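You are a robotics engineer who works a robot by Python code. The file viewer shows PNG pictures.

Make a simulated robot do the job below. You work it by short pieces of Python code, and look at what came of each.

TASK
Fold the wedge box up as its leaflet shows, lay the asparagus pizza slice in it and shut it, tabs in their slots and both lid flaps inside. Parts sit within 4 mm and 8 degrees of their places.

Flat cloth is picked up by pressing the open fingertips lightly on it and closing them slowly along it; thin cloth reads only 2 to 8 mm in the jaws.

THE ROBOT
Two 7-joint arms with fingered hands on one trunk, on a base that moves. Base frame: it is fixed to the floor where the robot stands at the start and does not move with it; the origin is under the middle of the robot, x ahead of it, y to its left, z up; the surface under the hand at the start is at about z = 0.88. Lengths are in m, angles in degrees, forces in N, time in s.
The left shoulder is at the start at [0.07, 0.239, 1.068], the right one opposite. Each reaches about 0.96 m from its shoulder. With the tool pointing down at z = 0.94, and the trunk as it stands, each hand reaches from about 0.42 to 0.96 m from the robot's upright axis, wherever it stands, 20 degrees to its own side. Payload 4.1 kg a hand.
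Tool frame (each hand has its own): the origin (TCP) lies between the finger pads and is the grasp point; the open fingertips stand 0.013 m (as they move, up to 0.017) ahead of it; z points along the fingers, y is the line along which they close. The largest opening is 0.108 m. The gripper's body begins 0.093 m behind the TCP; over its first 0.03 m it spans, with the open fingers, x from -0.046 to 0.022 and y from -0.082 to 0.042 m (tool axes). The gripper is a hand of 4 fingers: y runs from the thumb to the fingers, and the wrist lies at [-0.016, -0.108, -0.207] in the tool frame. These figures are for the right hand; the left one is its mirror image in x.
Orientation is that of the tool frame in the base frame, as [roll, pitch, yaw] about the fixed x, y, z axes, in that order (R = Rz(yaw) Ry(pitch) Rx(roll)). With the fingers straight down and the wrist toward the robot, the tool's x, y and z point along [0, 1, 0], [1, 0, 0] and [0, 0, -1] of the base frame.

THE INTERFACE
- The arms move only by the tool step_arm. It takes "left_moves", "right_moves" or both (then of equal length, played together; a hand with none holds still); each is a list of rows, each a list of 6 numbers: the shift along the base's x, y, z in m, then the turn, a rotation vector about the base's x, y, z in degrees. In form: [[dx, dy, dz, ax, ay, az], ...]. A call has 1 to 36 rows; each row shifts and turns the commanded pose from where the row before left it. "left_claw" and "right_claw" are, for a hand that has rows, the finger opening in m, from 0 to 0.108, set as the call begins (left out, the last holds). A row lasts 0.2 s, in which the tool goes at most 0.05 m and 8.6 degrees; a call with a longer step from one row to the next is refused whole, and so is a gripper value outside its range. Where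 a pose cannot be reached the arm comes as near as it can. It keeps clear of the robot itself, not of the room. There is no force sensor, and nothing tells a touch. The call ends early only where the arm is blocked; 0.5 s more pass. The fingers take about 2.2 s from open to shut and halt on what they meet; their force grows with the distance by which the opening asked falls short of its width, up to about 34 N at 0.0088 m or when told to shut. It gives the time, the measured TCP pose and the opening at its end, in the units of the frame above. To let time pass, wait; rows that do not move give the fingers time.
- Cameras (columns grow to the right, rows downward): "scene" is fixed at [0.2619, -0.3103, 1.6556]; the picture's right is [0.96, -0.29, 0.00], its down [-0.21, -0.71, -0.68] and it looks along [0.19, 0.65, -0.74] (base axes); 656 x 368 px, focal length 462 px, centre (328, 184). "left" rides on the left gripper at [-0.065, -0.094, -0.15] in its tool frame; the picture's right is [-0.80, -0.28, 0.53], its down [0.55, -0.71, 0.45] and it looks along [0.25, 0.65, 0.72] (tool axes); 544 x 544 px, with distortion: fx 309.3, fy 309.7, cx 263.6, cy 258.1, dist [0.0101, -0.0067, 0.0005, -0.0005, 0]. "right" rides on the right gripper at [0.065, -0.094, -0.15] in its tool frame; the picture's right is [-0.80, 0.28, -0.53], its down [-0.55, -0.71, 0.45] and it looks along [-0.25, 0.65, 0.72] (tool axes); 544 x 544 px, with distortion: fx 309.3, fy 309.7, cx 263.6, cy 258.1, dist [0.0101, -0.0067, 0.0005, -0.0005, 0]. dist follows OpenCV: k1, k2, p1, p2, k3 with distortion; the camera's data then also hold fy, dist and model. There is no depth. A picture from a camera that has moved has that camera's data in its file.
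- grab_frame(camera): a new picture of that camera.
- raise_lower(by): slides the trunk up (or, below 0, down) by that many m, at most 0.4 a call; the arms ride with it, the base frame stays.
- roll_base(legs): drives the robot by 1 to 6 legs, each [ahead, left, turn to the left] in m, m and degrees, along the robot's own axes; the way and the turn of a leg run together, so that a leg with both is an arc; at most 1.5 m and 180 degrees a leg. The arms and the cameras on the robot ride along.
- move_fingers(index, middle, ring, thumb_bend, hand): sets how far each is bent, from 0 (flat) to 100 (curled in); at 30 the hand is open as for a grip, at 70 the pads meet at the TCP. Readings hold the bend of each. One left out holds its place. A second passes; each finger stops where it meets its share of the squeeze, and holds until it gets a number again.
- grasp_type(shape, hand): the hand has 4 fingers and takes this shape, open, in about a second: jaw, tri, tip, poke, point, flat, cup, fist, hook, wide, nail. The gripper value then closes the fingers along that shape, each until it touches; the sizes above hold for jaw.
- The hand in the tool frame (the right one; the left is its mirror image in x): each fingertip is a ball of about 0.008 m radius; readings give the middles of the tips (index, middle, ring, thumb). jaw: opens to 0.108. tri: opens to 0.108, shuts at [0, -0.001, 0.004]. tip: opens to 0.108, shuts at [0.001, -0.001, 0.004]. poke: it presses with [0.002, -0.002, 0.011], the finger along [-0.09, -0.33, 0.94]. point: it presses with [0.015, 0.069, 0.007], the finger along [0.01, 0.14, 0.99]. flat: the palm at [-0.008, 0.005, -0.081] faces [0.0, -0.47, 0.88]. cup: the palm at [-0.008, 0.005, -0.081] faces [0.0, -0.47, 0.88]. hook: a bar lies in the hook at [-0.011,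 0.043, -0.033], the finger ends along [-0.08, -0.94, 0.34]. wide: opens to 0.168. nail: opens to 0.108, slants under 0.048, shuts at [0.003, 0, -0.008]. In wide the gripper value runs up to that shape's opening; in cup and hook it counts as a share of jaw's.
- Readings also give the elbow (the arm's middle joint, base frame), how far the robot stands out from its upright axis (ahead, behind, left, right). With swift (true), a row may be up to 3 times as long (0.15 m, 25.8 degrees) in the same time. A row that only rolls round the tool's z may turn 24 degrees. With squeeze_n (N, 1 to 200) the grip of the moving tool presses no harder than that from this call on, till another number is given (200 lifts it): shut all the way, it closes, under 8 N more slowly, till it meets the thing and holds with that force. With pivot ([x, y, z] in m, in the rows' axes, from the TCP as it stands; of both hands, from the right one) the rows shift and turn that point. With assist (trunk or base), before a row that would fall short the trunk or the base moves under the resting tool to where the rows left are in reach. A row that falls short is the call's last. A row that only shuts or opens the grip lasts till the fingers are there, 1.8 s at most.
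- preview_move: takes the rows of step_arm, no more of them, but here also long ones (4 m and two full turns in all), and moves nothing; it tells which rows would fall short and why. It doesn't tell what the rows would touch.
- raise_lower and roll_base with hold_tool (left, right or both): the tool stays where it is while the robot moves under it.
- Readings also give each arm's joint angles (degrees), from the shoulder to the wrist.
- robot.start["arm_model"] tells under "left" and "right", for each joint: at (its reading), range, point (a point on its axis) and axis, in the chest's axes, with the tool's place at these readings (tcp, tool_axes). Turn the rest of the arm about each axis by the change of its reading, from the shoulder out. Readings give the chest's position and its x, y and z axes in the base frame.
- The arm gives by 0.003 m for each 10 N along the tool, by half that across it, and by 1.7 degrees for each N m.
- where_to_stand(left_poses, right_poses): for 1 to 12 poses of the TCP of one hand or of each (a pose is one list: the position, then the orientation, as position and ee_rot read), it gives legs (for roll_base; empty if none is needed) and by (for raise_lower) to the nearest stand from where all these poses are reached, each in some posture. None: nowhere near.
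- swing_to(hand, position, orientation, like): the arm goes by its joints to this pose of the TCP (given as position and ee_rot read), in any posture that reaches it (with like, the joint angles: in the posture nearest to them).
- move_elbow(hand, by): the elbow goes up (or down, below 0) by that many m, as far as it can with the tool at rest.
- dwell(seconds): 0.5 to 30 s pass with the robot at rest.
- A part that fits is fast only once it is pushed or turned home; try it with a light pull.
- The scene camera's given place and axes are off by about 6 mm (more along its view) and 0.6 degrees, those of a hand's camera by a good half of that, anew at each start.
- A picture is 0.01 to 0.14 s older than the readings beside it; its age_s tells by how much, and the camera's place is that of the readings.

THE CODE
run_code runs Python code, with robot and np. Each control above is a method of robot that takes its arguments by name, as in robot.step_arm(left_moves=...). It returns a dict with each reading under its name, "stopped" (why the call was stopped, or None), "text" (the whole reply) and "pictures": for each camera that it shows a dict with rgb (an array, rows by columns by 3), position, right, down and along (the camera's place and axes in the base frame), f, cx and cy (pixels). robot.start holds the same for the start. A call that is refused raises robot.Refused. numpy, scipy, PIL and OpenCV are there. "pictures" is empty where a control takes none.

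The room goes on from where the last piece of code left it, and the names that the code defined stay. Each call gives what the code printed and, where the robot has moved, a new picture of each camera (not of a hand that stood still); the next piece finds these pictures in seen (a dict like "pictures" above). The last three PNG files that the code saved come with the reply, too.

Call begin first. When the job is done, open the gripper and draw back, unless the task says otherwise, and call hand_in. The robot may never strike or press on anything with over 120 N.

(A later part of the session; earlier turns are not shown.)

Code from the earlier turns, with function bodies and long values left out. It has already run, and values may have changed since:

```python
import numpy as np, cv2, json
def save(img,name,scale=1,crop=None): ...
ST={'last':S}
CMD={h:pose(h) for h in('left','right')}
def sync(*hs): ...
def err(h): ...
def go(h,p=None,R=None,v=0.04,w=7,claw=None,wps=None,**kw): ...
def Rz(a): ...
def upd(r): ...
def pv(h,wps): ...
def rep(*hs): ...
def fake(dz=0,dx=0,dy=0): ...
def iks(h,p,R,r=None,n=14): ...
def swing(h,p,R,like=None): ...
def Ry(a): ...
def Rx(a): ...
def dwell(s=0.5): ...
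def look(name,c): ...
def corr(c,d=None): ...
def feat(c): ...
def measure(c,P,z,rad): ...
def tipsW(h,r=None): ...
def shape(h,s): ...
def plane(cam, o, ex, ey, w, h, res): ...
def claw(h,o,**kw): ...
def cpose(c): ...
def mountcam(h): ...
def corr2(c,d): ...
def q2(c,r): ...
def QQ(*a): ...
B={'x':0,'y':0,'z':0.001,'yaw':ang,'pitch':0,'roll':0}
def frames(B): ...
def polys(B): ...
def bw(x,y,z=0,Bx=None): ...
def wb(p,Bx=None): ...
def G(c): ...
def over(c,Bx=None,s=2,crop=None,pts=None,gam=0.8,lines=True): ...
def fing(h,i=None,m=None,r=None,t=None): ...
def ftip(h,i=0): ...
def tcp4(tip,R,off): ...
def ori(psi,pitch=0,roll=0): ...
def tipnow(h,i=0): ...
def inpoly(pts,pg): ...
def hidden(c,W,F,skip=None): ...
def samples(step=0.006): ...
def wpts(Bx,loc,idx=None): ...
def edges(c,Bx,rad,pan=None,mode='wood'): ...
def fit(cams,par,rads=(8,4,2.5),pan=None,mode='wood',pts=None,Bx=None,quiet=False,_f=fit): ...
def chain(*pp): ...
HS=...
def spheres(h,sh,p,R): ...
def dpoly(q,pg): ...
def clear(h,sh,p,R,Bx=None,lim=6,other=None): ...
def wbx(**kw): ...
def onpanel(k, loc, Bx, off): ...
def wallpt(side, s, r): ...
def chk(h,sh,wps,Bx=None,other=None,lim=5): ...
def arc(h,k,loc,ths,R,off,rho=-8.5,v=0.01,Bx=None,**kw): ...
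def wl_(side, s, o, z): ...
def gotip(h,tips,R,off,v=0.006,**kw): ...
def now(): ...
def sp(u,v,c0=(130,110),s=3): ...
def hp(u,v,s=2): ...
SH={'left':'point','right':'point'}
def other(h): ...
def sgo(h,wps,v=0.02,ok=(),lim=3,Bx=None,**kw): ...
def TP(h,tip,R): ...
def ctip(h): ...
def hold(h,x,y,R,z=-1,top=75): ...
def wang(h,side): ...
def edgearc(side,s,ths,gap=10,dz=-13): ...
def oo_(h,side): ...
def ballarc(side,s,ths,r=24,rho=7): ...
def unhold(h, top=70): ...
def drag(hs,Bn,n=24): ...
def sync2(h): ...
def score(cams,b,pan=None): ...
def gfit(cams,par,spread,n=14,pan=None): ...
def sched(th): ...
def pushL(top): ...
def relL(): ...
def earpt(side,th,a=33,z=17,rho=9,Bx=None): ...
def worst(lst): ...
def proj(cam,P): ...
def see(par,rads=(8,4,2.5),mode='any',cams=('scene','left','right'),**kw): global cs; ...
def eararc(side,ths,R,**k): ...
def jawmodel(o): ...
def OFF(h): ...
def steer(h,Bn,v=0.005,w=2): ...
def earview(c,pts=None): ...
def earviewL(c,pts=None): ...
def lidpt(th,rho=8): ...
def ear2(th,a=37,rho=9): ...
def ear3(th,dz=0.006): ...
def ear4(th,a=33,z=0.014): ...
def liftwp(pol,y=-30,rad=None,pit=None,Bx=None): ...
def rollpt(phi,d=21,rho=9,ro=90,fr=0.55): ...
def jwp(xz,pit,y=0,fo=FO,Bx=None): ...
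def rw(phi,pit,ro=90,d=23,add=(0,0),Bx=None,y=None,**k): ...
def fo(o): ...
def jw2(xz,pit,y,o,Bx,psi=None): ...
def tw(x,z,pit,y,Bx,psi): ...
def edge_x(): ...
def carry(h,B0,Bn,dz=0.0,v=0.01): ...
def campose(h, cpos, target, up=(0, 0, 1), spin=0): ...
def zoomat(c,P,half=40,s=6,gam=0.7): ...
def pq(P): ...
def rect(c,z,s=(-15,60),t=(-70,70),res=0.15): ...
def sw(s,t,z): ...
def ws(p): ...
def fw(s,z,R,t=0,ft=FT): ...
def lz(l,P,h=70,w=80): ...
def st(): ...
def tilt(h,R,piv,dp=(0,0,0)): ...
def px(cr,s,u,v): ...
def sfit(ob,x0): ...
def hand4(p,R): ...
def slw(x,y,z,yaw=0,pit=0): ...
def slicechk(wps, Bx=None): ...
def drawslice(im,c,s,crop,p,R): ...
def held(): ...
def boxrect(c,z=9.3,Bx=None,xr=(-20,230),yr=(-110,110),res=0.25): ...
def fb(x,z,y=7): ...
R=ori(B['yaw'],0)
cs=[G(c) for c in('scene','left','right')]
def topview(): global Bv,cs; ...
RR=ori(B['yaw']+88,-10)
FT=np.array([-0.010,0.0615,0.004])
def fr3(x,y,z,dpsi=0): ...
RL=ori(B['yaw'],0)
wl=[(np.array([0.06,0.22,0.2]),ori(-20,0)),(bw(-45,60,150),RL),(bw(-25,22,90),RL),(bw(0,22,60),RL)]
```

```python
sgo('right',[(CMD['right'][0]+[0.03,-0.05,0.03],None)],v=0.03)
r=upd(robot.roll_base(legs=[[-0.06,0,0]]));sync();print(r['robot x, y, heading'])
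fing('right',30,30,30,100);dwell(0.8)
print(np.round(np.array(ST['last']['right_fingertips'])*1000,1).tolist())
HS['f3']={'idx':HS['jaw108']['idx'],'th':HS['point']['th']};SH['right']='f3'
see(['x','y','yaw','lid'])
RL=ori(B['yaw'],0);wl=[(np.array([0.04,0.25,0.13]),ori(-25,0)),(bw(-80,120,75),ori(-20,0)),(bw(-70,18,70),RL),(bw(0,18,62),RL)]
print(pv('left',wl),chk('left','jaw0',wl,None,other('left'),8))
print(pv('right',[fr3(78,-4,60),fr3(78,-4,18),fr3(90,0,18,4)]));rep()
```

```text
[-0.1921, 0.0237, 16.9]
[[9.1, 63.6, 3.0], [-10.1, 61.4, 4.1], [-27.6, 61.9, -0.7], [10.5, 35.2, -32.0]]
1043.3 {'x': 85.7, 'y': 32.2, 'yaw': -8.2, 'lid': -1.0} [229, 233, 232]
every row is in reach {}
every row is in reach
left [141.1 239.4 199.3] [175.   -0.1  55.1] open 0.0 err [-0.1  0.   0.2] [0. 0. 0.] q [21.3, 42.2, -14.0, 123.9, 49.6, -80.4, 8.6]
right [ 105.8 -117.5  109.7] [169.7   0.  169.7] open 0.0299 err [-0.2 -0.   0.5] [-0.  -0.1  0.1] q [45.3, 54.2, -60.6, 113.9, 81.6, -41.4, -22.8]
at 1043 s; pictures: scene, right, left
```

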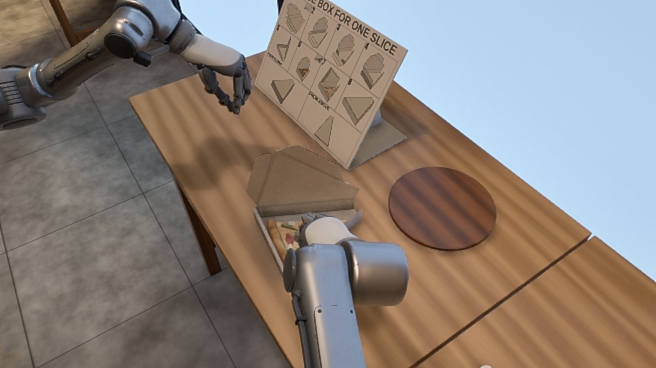

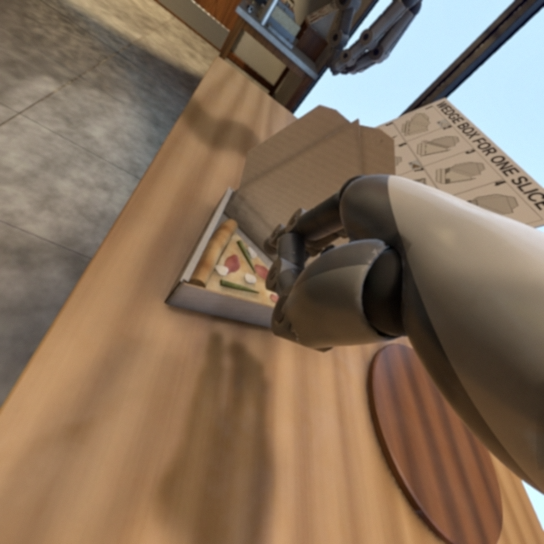

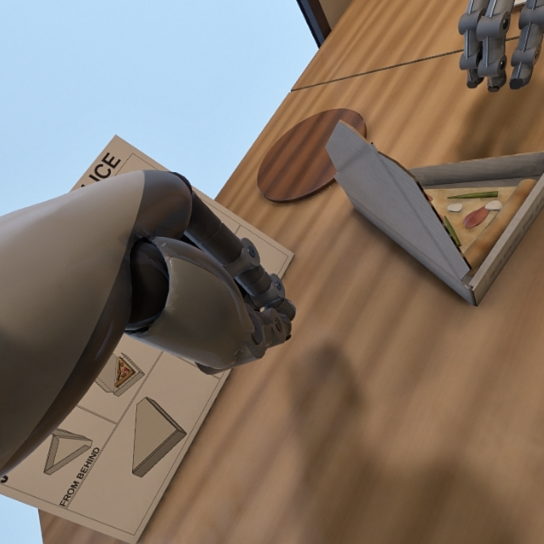

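```python
RR=ori(B['yaw']+88,-10);FT=np.array([0,0.0625,0.0035])
wl=[(np.array([0.04,0.25,0.13]),ori(-25,0)),(bw(-80,120,75),ori(-20,0)),(bw(-70,20,70),RL),(bw(2,20,60),RL)]
sgo('left',wl,v=0.03);sync2('left')
go('left',bw(2,20,47),v=0.002);print(wb(tipsW('left')).tolist(),err('left'))
print(chk('right','f3',[fr3(72,-10,75),fr3(72,-10,20)],None,other('right'),5))
sgo('right',[fr3(72,-10,75),fr3(72,-10,28)],v=0.015);sync2('right')
see(['x','y','yaw','lid'])
for z in (19,17.5,16):
    go('right',*fr3(72,-10,z),v=0.002);print(z,wb(tipsW('right'))[:2].tolist(),err('right'))
    if err('right')[0][2]>0.9: break
cs=[G(c) for c in('scene','left','right')]
save(np.hstack([boxrect(cs[2],9.3,res=0.3),boxrect(cs[1],9.3,res=0.3)]),'o.png')
```

```text
sync left [-1.3 -0.5  0.9]
[[5.9, 11.4, 43.4], [3.1, 28.9, 44.7], [6.2, 45.6, 47.9], [-1.0, 16.9, 46.5]] (array([-0.6, -0.7,  0.8]), array([ 0. , -0.1, -0. ]))
{'idx-other.idx': 18.0, 'th-wr': -2.0}
sync right [-1.3  0.8  0.8]
1052.8 {'x': 85.4, 'y': 32.6, 'yaw': -8.6, 'lid': -1.3} [204, 95, 165]
19 [[63.5, -8.7, 17.7], [82.7, -11.3, 16.3]] (array([ 0.5, -0.2, -1.4]), array([-0.5,  0.3, -0.1]))
17.5 [[64.0, -8.6, 18.1], [82.1, -10.4, 17.0]] (array([ 1. , -0.1,  0.1]), array([-0.1,  0. , -0.1]))
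16 [[61.8, -7.9, 19.3], [80.9, -10.8, 18.0]] (array([-0.7,  0.9,  2.5]), array([0.2, 0.1, 0.2]))
at 1056 s; pictures: scene, right, left, o.png
```

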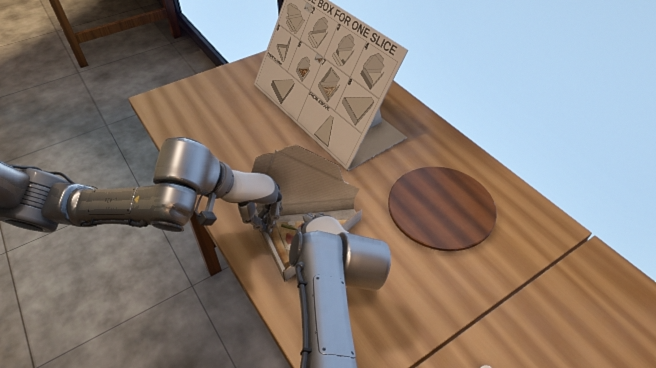

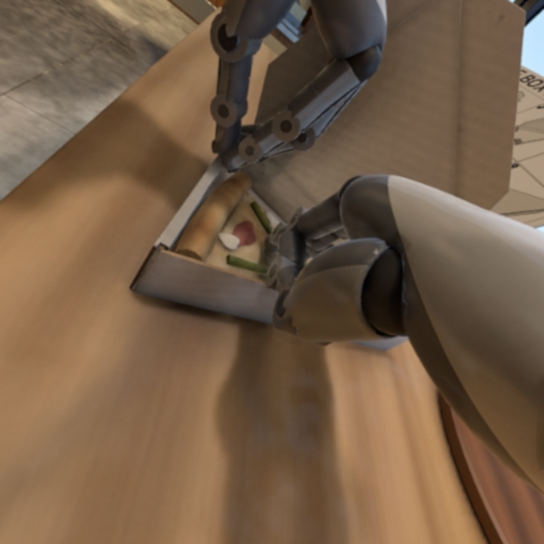

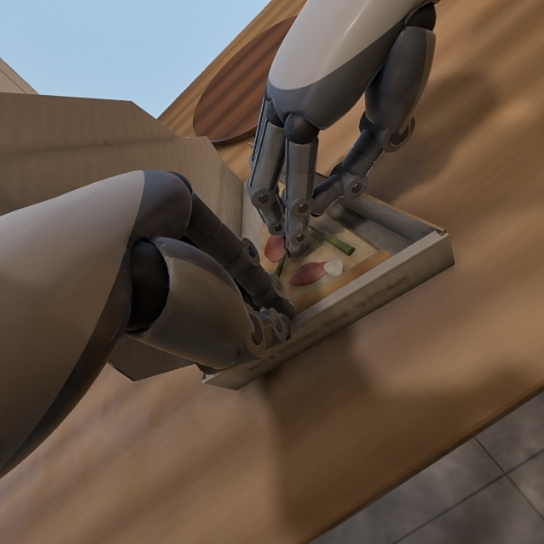

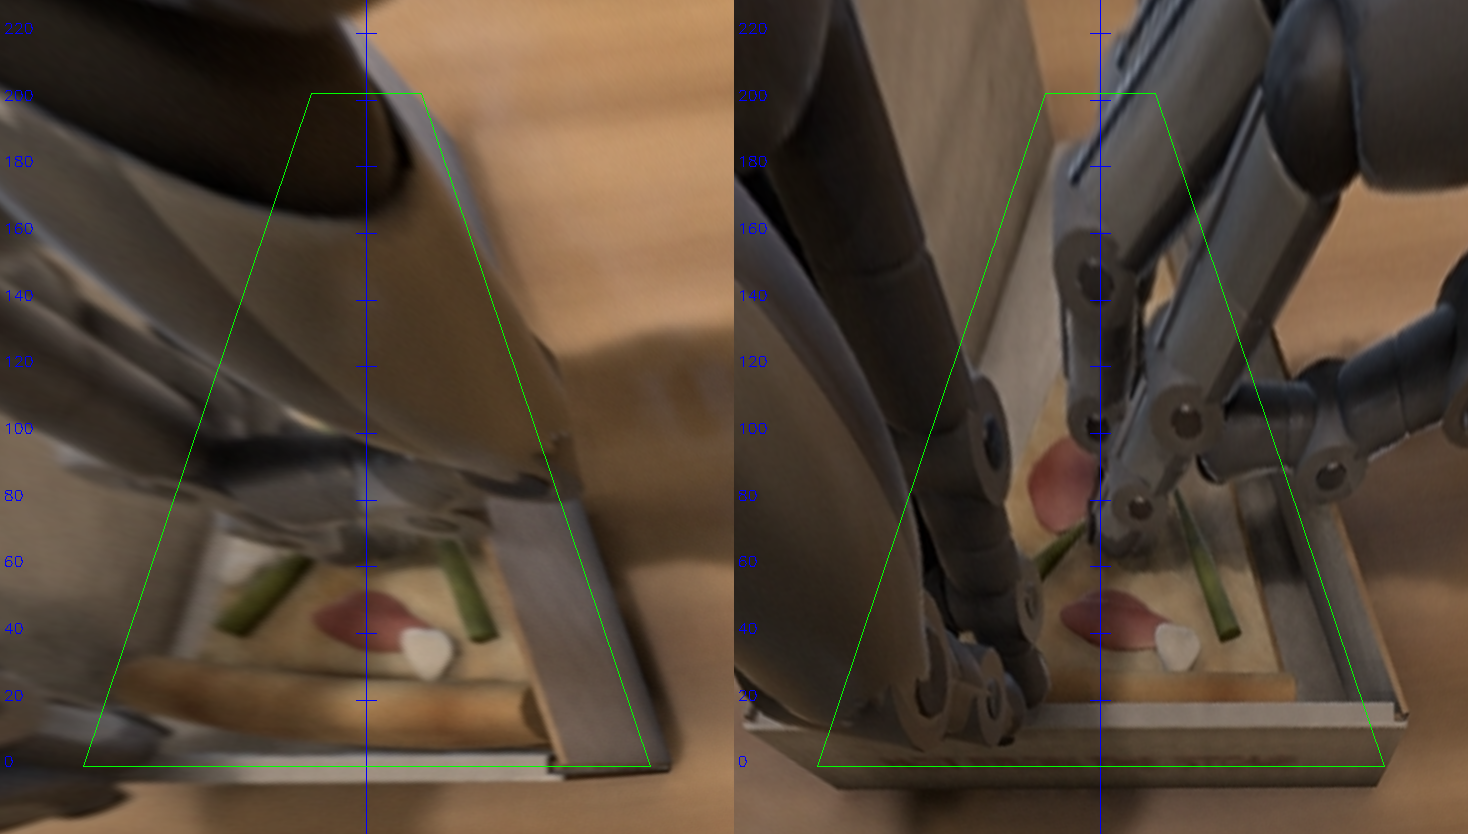

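```python
go('left',bw(2,20,45.5),v=0.002)
go('right',*fr3(72,-10,17),v=0.002)
go('right',*fr3(85,-4.5,17,4.3),v=0.0015,w=0.6);print(wb(tipsW('right'))[:2].tolist(),err('right'),err('left'))
cs=[G(c) for c in('scene','left','right')]
save(np.hstack([boxrect(cs[2],9.3,res=0.3),boxrect(cs[1],9.3,res=0.3)]),'o.png')
```

```text
[[76.3, -2.3, 19.8], [92.8, -3.1, 17.6]] (array([0.7, 0.8, 1.4]), array([ 0.3, -0. ,  0.2])) (array([-0.7,  0.5,  2.5]), array([ 0. , -0.1, -0. ]))
at 1061 s; pictures: scene, right, o.png
```

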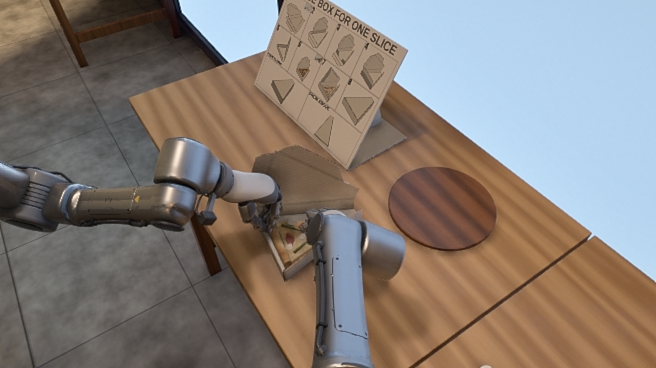

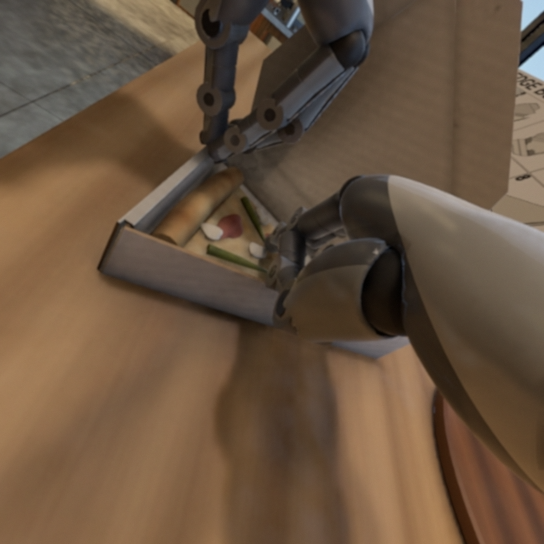

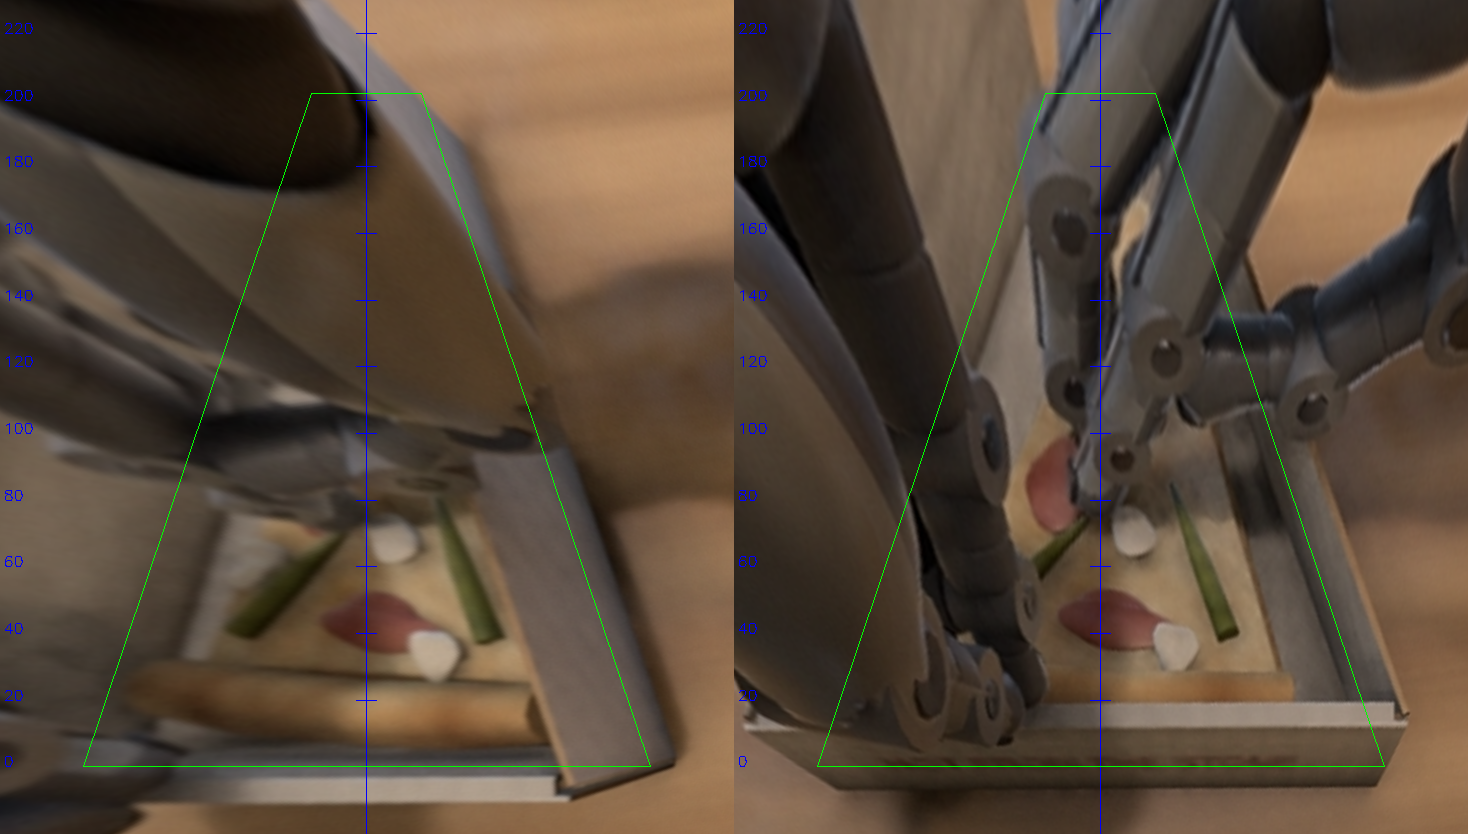

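```python
go('right',CMD['right'][0]+[0,0,0.012],v=0.003);go('right',CMD['right'][0]+[0,-0.01,0.045],v=0.012)
shape('right','point');SH['right']='point';dwell(0.5);print(np.round(ftip('right')*1000,1))
RP=Rz(B['yaw'])@Ry(10)@ori(88,-6)
w=[TP('right',bw(22,-22,60),RP),TP('right',bw(15.5,-22,45),RP),TP('right',bw(14.5,-22,31),RP)]
print(pv('right',w),chk('right','point',w,None,other('right'),6))
go('right',wps=w[:2],v=0.012);sync2('right');go('right',*w[1],v=0.004)
print(wb(tipnow('right')),err('right'))
cs=[G(c) for c in('scene','left','right')]
save(over(cs[1],B,4,crop=(230,180,480,360),pts=[tipnow('right')]),'l.png');save(over(cs[2],B,3,crop=(80,100,400,380),pts=[tipnow('right')]),'r.png')
```

```text
[13.4 63.   3.2]
every row is in reach {'idx-other.idx': 11.0, 'idx-rs': 3.0, 'idx-ri': 3.0}
sync right [-0.9  0.6 -1.4]
[ 17.  -26.6  40.2] (array([ 1.6, -0.8,  0.6]), array([-0.3, -0. ,  0. ]))
at 1069 s; pictures: scene, right, l.png, r.png
```

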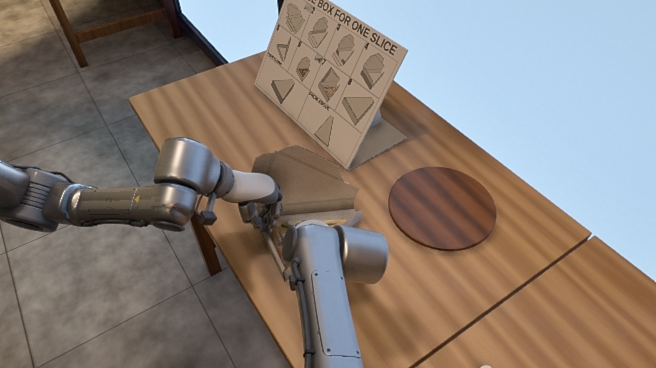

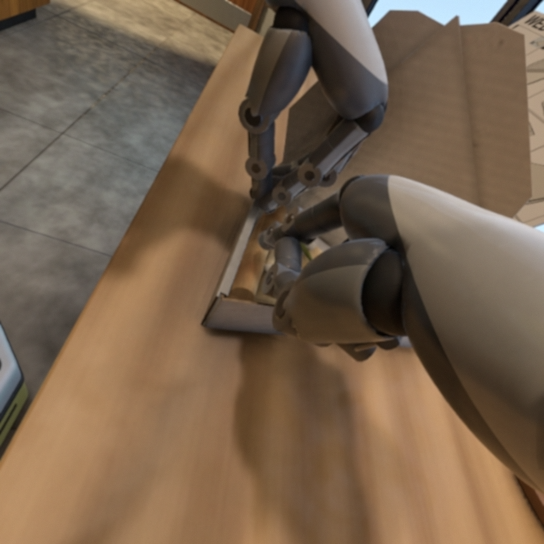

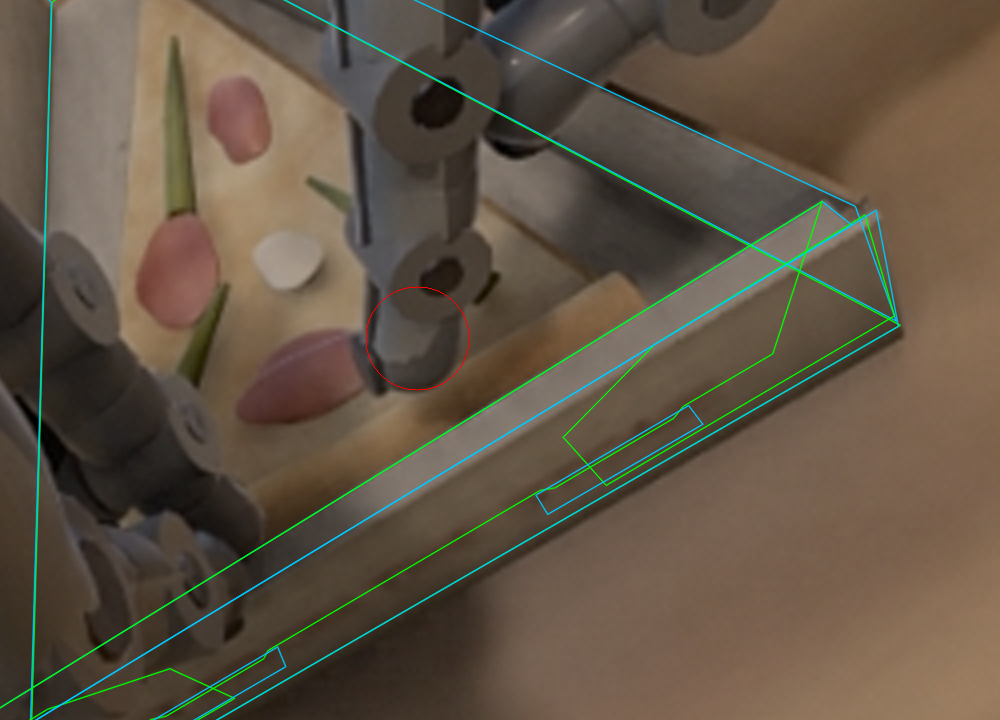

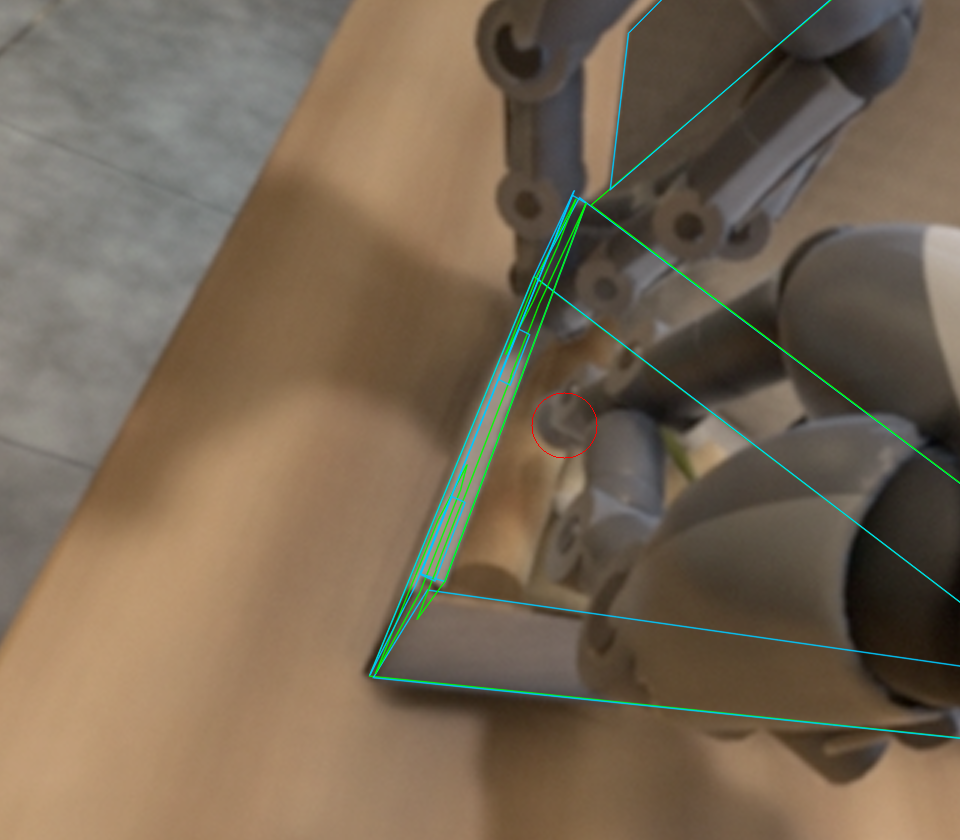

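```python
def rel(h,dx,dy,dz,v=0.003,**k): return go(h,CMD[h][0]+Rz(B['yaw'])@np.array([dx,dy,dz])/1000,v=v,**k)
rel('right',-3,2,-8);rel('right',-2.5,0,-2);print(wb(tipnow('right')),err('right'))
for k in range(4):
    rel('right',0,0,-1.8,v=0.002);print(wb(tipnow('right')),err('right'))
    if err('right')[0][2]>1.8: break
a=boxrect(G('left'),9.3,res=0.3)
rel('right',8,0,-0.5,v=0.0015);print(wb(tipnow('right')),err('right'))
cs=[G(c) for c in('scene','left','right')]
save(np.hstack([a,boxrect(cs[1],9.3,res=0.3)]),'o.png')
save(over(cs[2],B,3,crop=(80,100,400,380),pts=[tipnow('right')],lines=False),'r.png')
```

```text
[ 12.7 -24.2  29.8] (array([ 2.2, -0.9,  0.1]), array([-0.3, -0. , -0.1]))
[ 11.2 -22.8  28.1] (array([1. , 0.7, 0.2]), array([-0.3, -0. ,  0. ]))
[ 10.3 -23.9  27.6] (array([ 0.6, -0.3,  1.2]), array([-0.3, -0. ,  0. ]))
[ 10.3 -19.8  28.2] (array([ 0.4,  0.7, -0. ]), array([-0.2,  0.1,  0.1]))
[ 12.1 -20.4  27.7] (array([ 2.3, -0.2,  1.2]), array([-0.1,  0. ,  0.2]))
[ 16.9 -20.1  25.7] (array([-0.2,  0.6, -0.3]), array([-0.1, -0.1,  0.1]))
at 1075 s; pictures: scene, right, o.png, r.png
```

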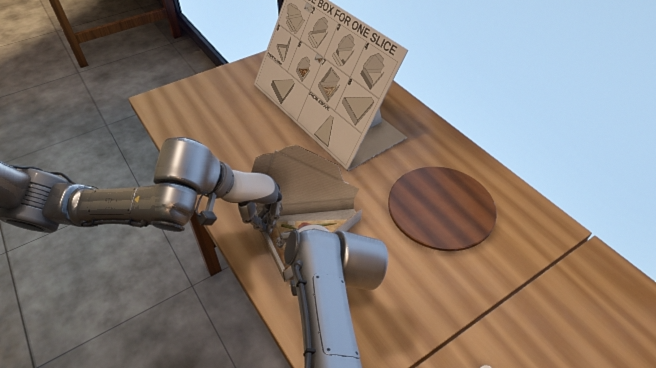

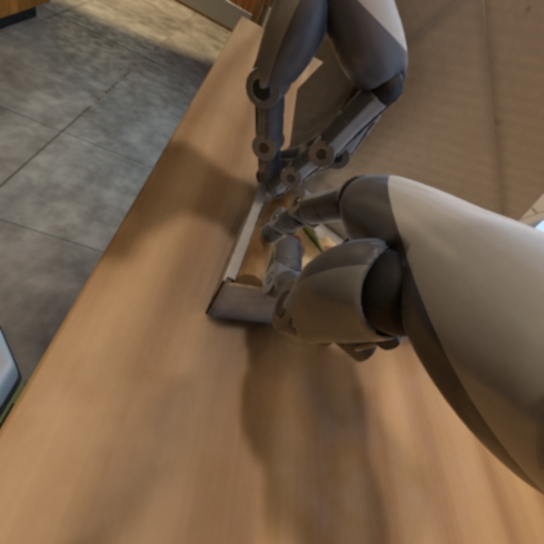

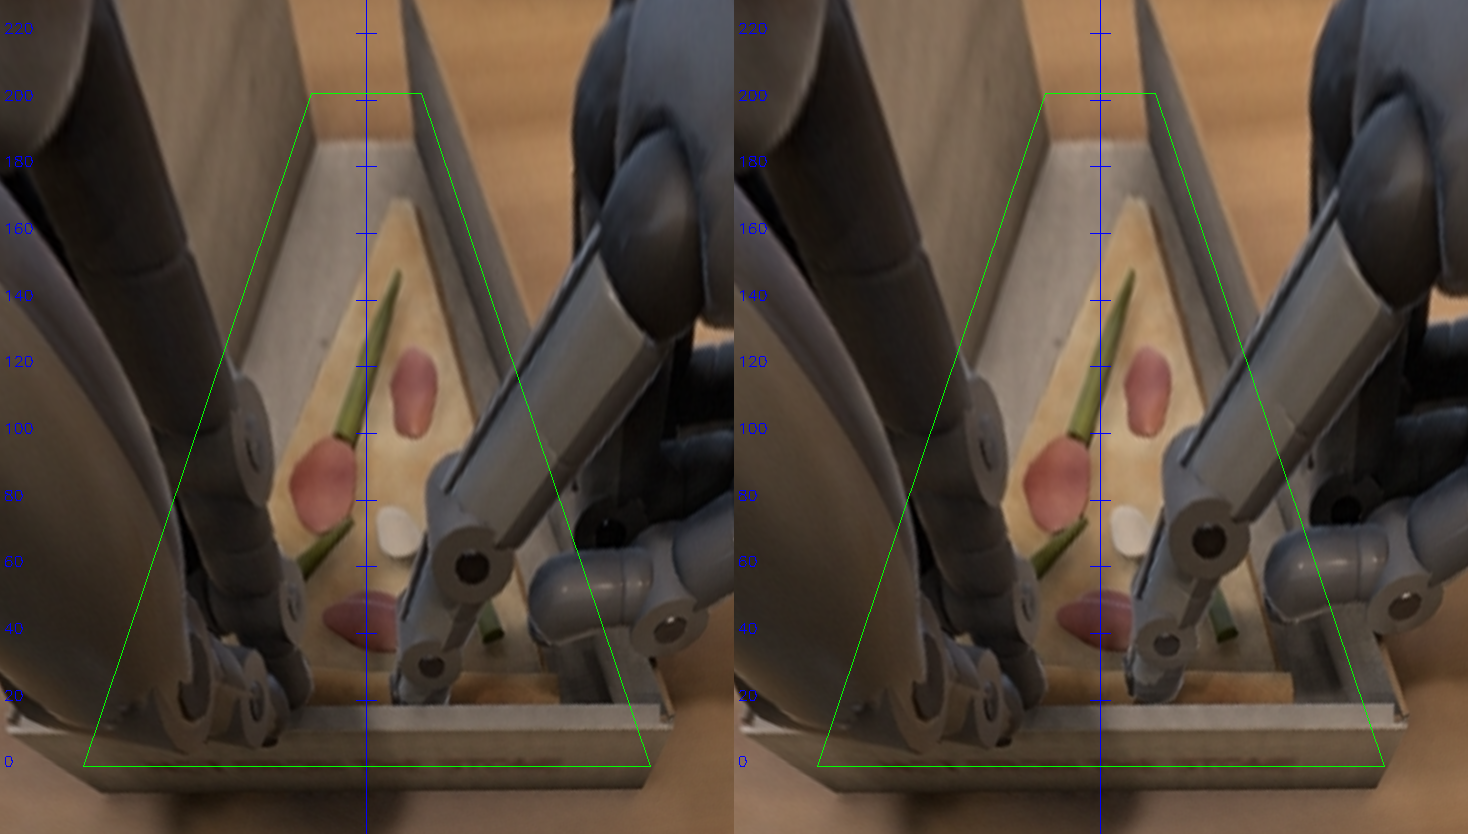

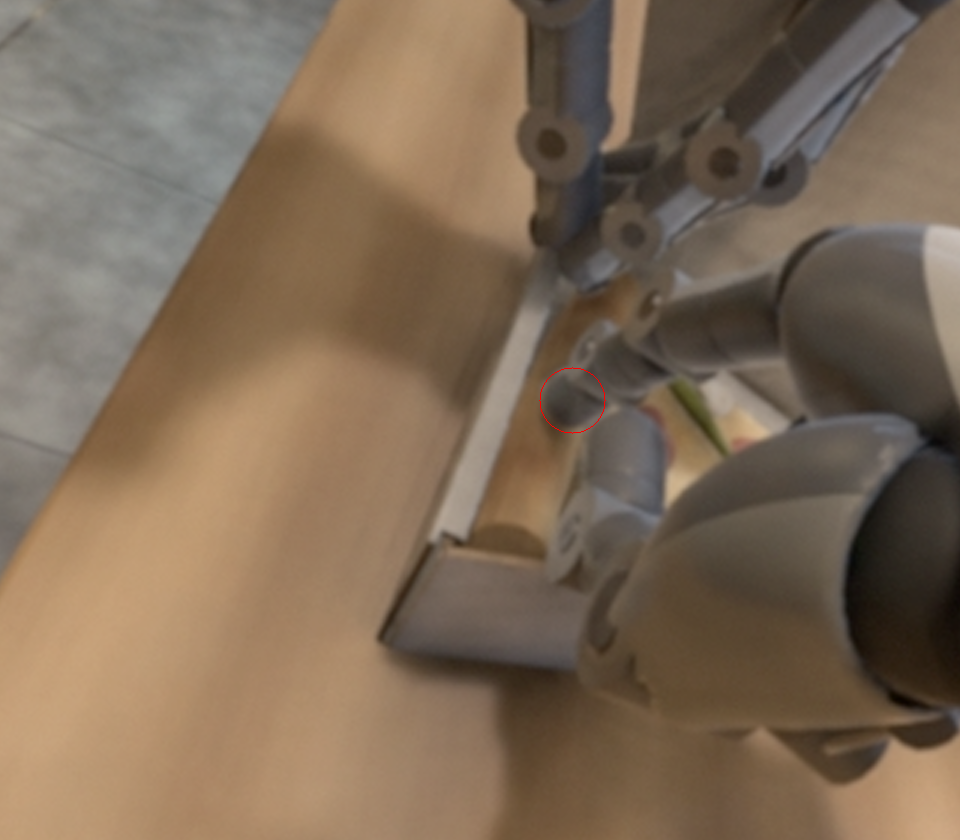

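```python
rel('right',0,-1,6);rel('right',2,0,20,v=0.008)
go('left',wps=[(bw(2,20,55),RL),(bw(-10,15,70),RL),(bw(-75,25,90),ori(B['yaw'],8))],v=0.01)
see(['x','y','yaw','lid'])
offP=ftip('right');print(np.round(offP*1000,1))
RP=Rz(B['yaw'])@Ry(12)@ori(88,4)
def tp(x,y,z): return (bw(x,y,z)-RP@offP,RP)
w=[tp(18,10,62),tp(16,36,50),tp(14,36,32)]
print(pv('right',w),chk('right','point',w,None,other('right'),8))
go('right',wps=w,v=0.008);print(wb(tipnow('right')),err('right'))
cs=[G(c) for c in('scene','left','right')]
save(boxrect(cs[1],9.3,res=0.3),'o.png')
save(over(cs[2],B,3,crop=(80,100,400,380),pts=[tipnow('right')],lines=False),'r.png')
```

```text
1079.9 {'x': 84.9, 'y': 32.1, 'yaw': -8.3, 'lid': -2.3} [220, 140, 211]
[14.7 67.7  0.2]
every row is in reach {'idx-rs': 2.0, 'idx-ri': 2.0, 'idx-ro': 7.0, 'idx-el': 7.0}
[15.4 35.6 32.1] (array([ 1.3, -0.6,  0.1]), array([ 0. , -0.1,  0. ]))
at 1084 s; pictures: scene, right, left, o.png, r.png
```

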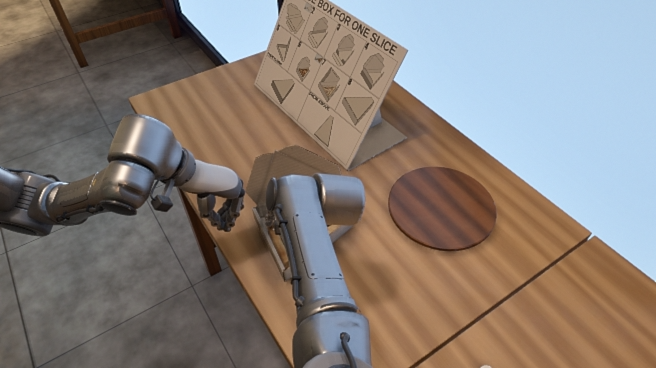

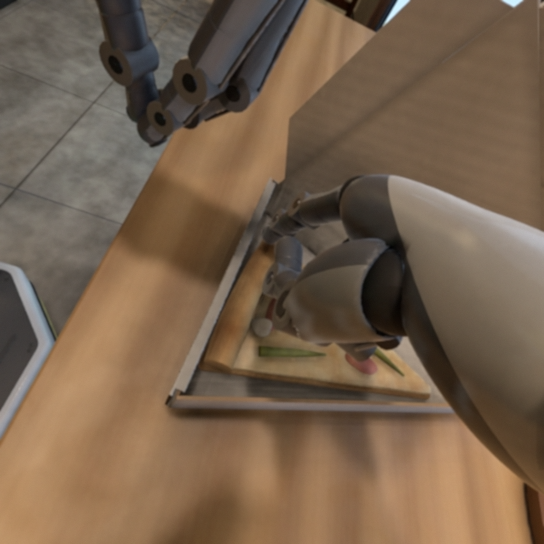

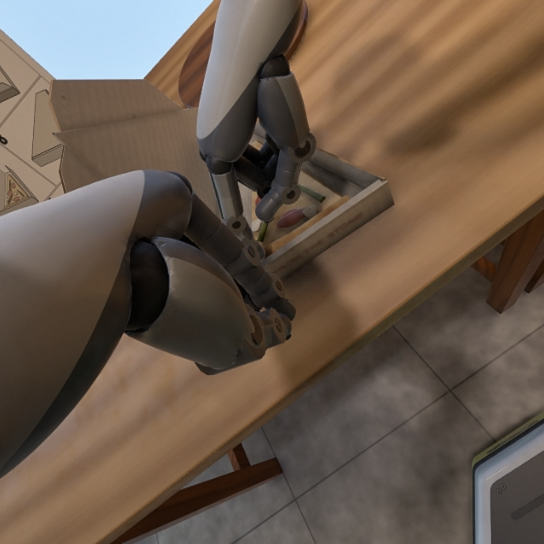

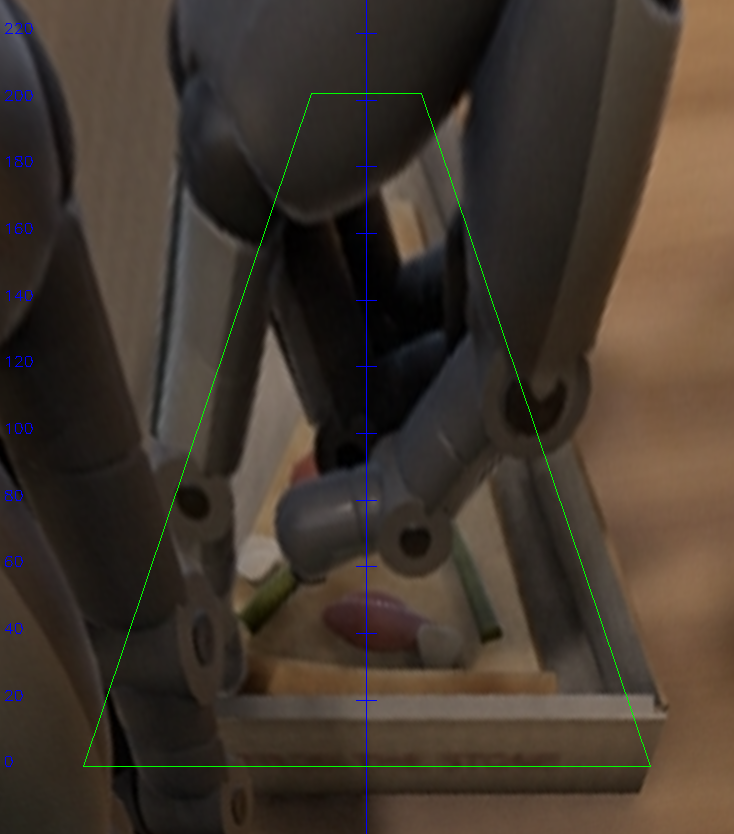

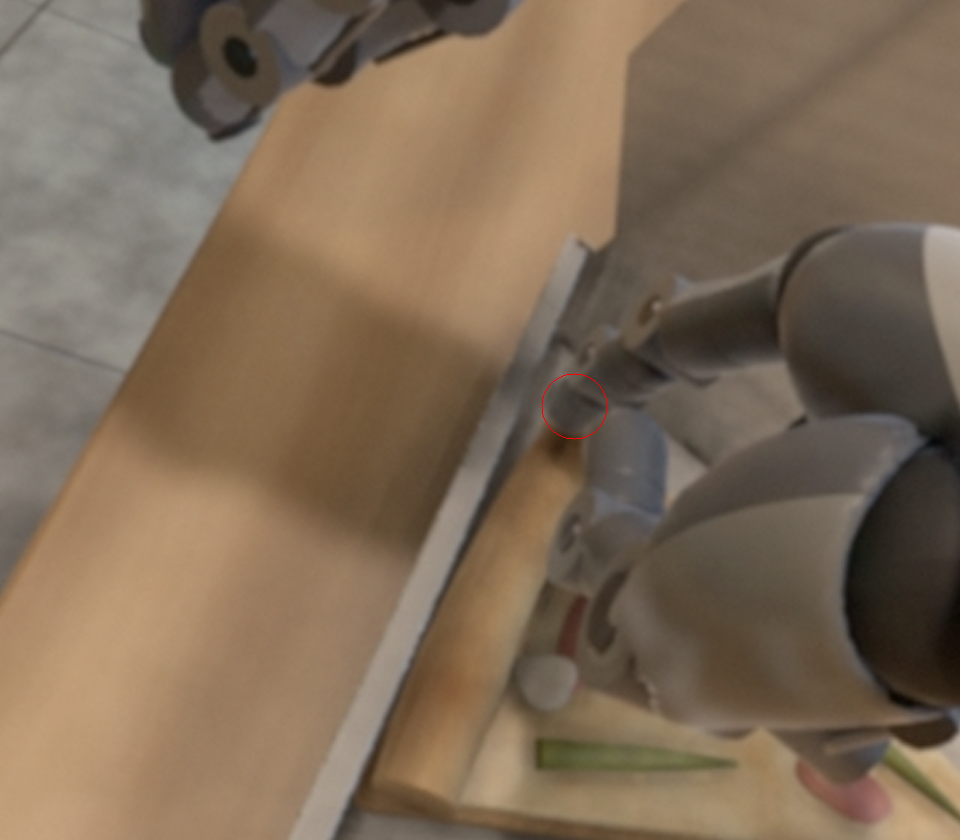

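```python
rel('right',-3.5,3,-2);rel('right',0,0,-7,v=0.002);print(wb(tipnow('right')),err('right'))
a=G('right')
rel('right',6,0,-3,v=0.0015);print(wb(tipnow('right')),err('right'))
b=G('right')
rel('right',7,0,-2,v=0.0015);print(wb(tipnow('right')),err('right'))
see(['x','y','yaw','lid'])
save(np.hstack([x['rgb'][150:430,140:460] for x in (a,b,cs[2])]),'r.png',2)
```

```text
[ 9.7 40.7 22.1] (array([ 0.2,  1.5, -0.7]), array([0., 0., 0.]))
[16.3 40.4 21.2] (array([ 0.5,  0.8, -0.6]), array([0.3, 0. , 0.1]))
[23.8 39.2 21.4] (array([1.1, 1. , 2.6]), array([ 0.4, -0.2,  0.5]))
1088.9 {'x': 96.1, 'y': 30.0, 'yaw': -9.1, 'lid': -1.9} [209, 107, 150]
at 1089 s; pictures: scene, right, r.png
```

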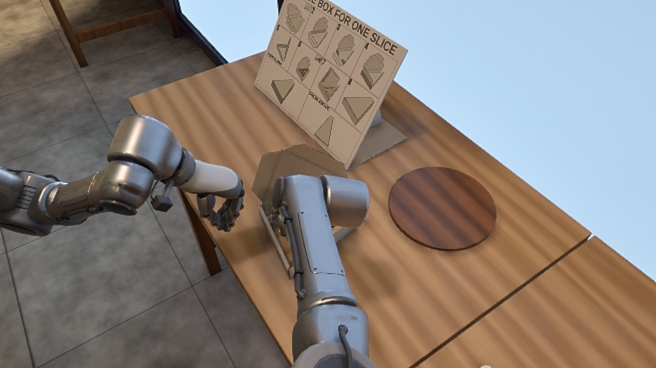

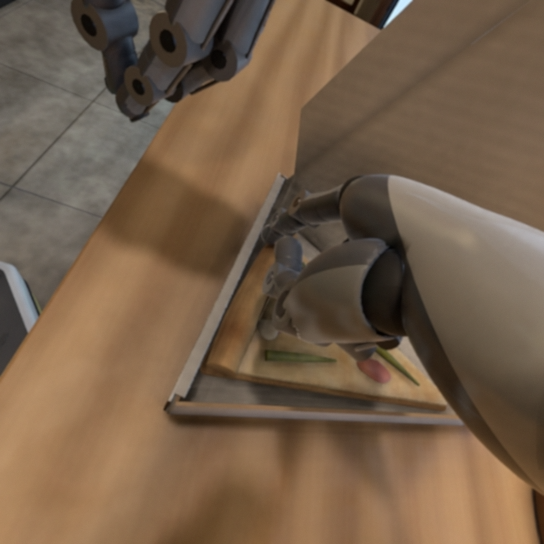

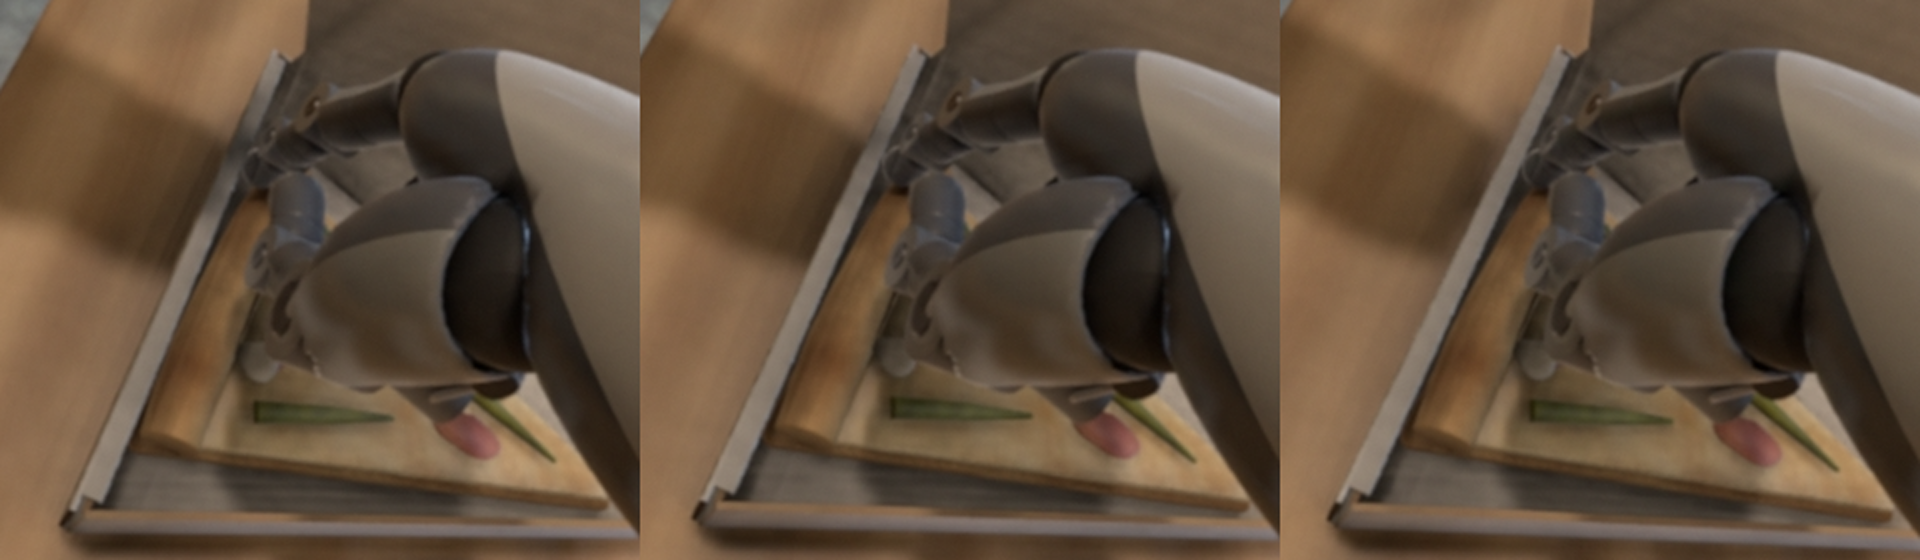

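```python
rel('right',0,0,1.5,v=0.002)
go('left',CMD['left'][0]+Rz(B['yaw'])@np.array([-0.04,-0.03,0.0]),v=0.02)
shape('left','point');SH['left']='point';dwell(0.8);offPL=ftip('left');print(np.round(offPL*1000,1))
RH=ori(B['yaw'],-18)
def tl_(x,y,z,R=None): R=RH if R is None else R;return (bw(x,y,z)-R@offPL,R)
for y in (0,-20,-40,-60):
    print(y,clear('left','point',*tl_(14,y,31),None,6,other('left')),clear('left','point',*tl_(17,y,50),None,6,other('left')))
print(pv('left',[tl_(-30,-60,55),tl_(17,-60,50),tl_(14,-60,31)]))
```

```text
[-14.9  66.7  -0.3]
0 ['idx-rs 2', 'idx-ri 2', 'idx-other.idx 19', 'idx-other.curl 12', 'idx-other.th -8'] ['idx-other.idx 12', 'idx-other.curl 8', 'idx-other.th -12', 'idx-other.palm 18']
-20 ['idx-rs 2', 'idx-ri 2', 'idx-other.curl 12', 'idx-other.th -7'] ['idx-other.curl 8', 'idx-other.th -12']
-40 ['idx-rs 2', 'idx-ri 2', 'idx-other.curl 14', 'idx-other.th 2'] ['idx-other.curl 9', 'idx-other.th -8']
-60 ['idx-rs 2', 'idx-ri 2', 'idx-other.curl 20', 'idx-other.th 11'] ['idx-other.curl 16', 'idx-other.th 3']
every row is in reach
at 1093 s; pictures: scene, right, left
```

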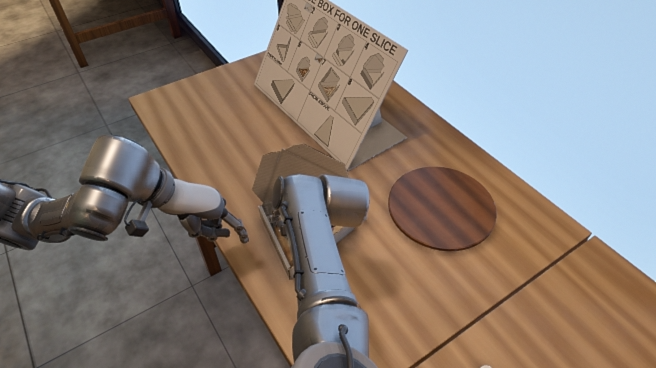

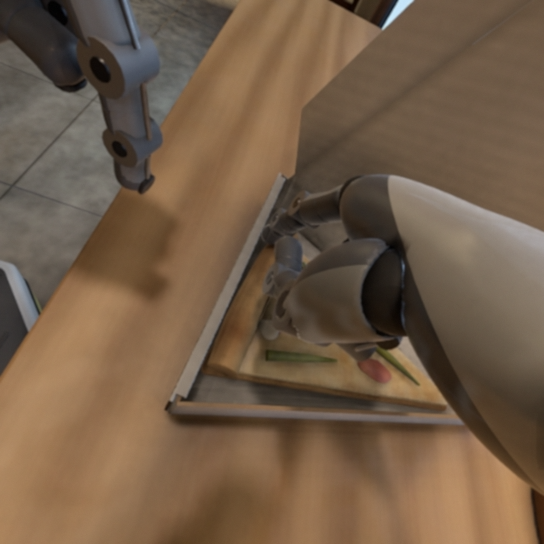

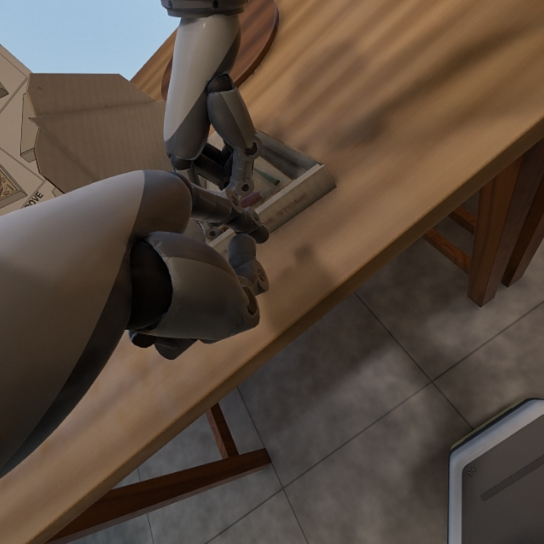

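```python
sgo('left',[tl_(-30,-66,55),tl_(17,-66,50)],v=0.015);sync2('left')
go('left',wps=[tl_(17,-66,31),tl_(13,-66,31)],v=0.004);print(wb(tipnow('left')),err('left'))
a=G('right')
rel('right',6,0,-1.5,v=0.0015);print(wb(tipnow('right')),err('right'))
b=G('right')
rel('right',5,0,-1.5,v=0.0015);print(wb(tipnow('right')),err('right'))
see(['x','y','yaw','lid'])
save(np.hstack([x['rgb'][150:430,140:460] for x in (a,b,cs[2])]),'r.png',2)
```

```text
Traceback (most recent call last):
  File "code183", line 1, in <module>
    sgo('left',[tl_(-30,-66,55),tl_(17,-66,50)],v=0.015);sync2('left')
    ~~~^^^^^^^^^^^^^^^^^^^^^^^^^^^^^^^^^^^^^^^^^^^^^^^^^
  File "code55", line 14, in sgo
    if bad: raise RuntimeError('path not clear: %s'%bad)
            ^^^^^^^^^^^^^^^^^^^^^^^^^^^^^^^^^^^^^^^^^^^^
RuntimeError: path not clear: {'idx-other.th': 7.0}
at 1093 s; pictures: none, as the robot has not moved
```

```python
sgo('left',[tl_(-30,-68,52),tl_(16,-68,49)],v=0.015,ok=('idx-other.th',));sync2('left')
go('left',wps=[tl_(16,-68,31),tl_(12.5,-68,31)],v=0.004);print(wb(tipnow('left')),err('left'))
a=G('right')
rel('right',6,0,-1.5,v=0.0015);print(wb(tipnow('right')),err('right'))
b=G('right')
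rel('right',5,0,-1.5,v=0.0015);print(wb(tipnow('right')),err('right'))
see(['x','y','yaw','lid'])
save(np.hstack([x['rgb'][150:430,140:460] for x in (a,b,cs[2])]),'r.png',2)
```

```text
sync left [-0.3  0.2  2.8]
[ 14.3 -67.8  29.1] (array([ 0.4,  0.5, -2.2]), array([-0., -0., -0.]))
[18.4 40.6 20.4] (array([1.7, 0.7, 1.7]), array([ 0.3, -0.1,  0.5]))
[23.  41.  17.5] (array([1.3, 0.2, 0.3]), array([ 0.4, -0.2,  0.5]))
1100.4 {'x': 95.5, 'y': 28.7, 'yaw': -10.3, 'lid': -0.8} [132, 89, 182]
at 1100 s; pictures: scene, right, left, r.png
```

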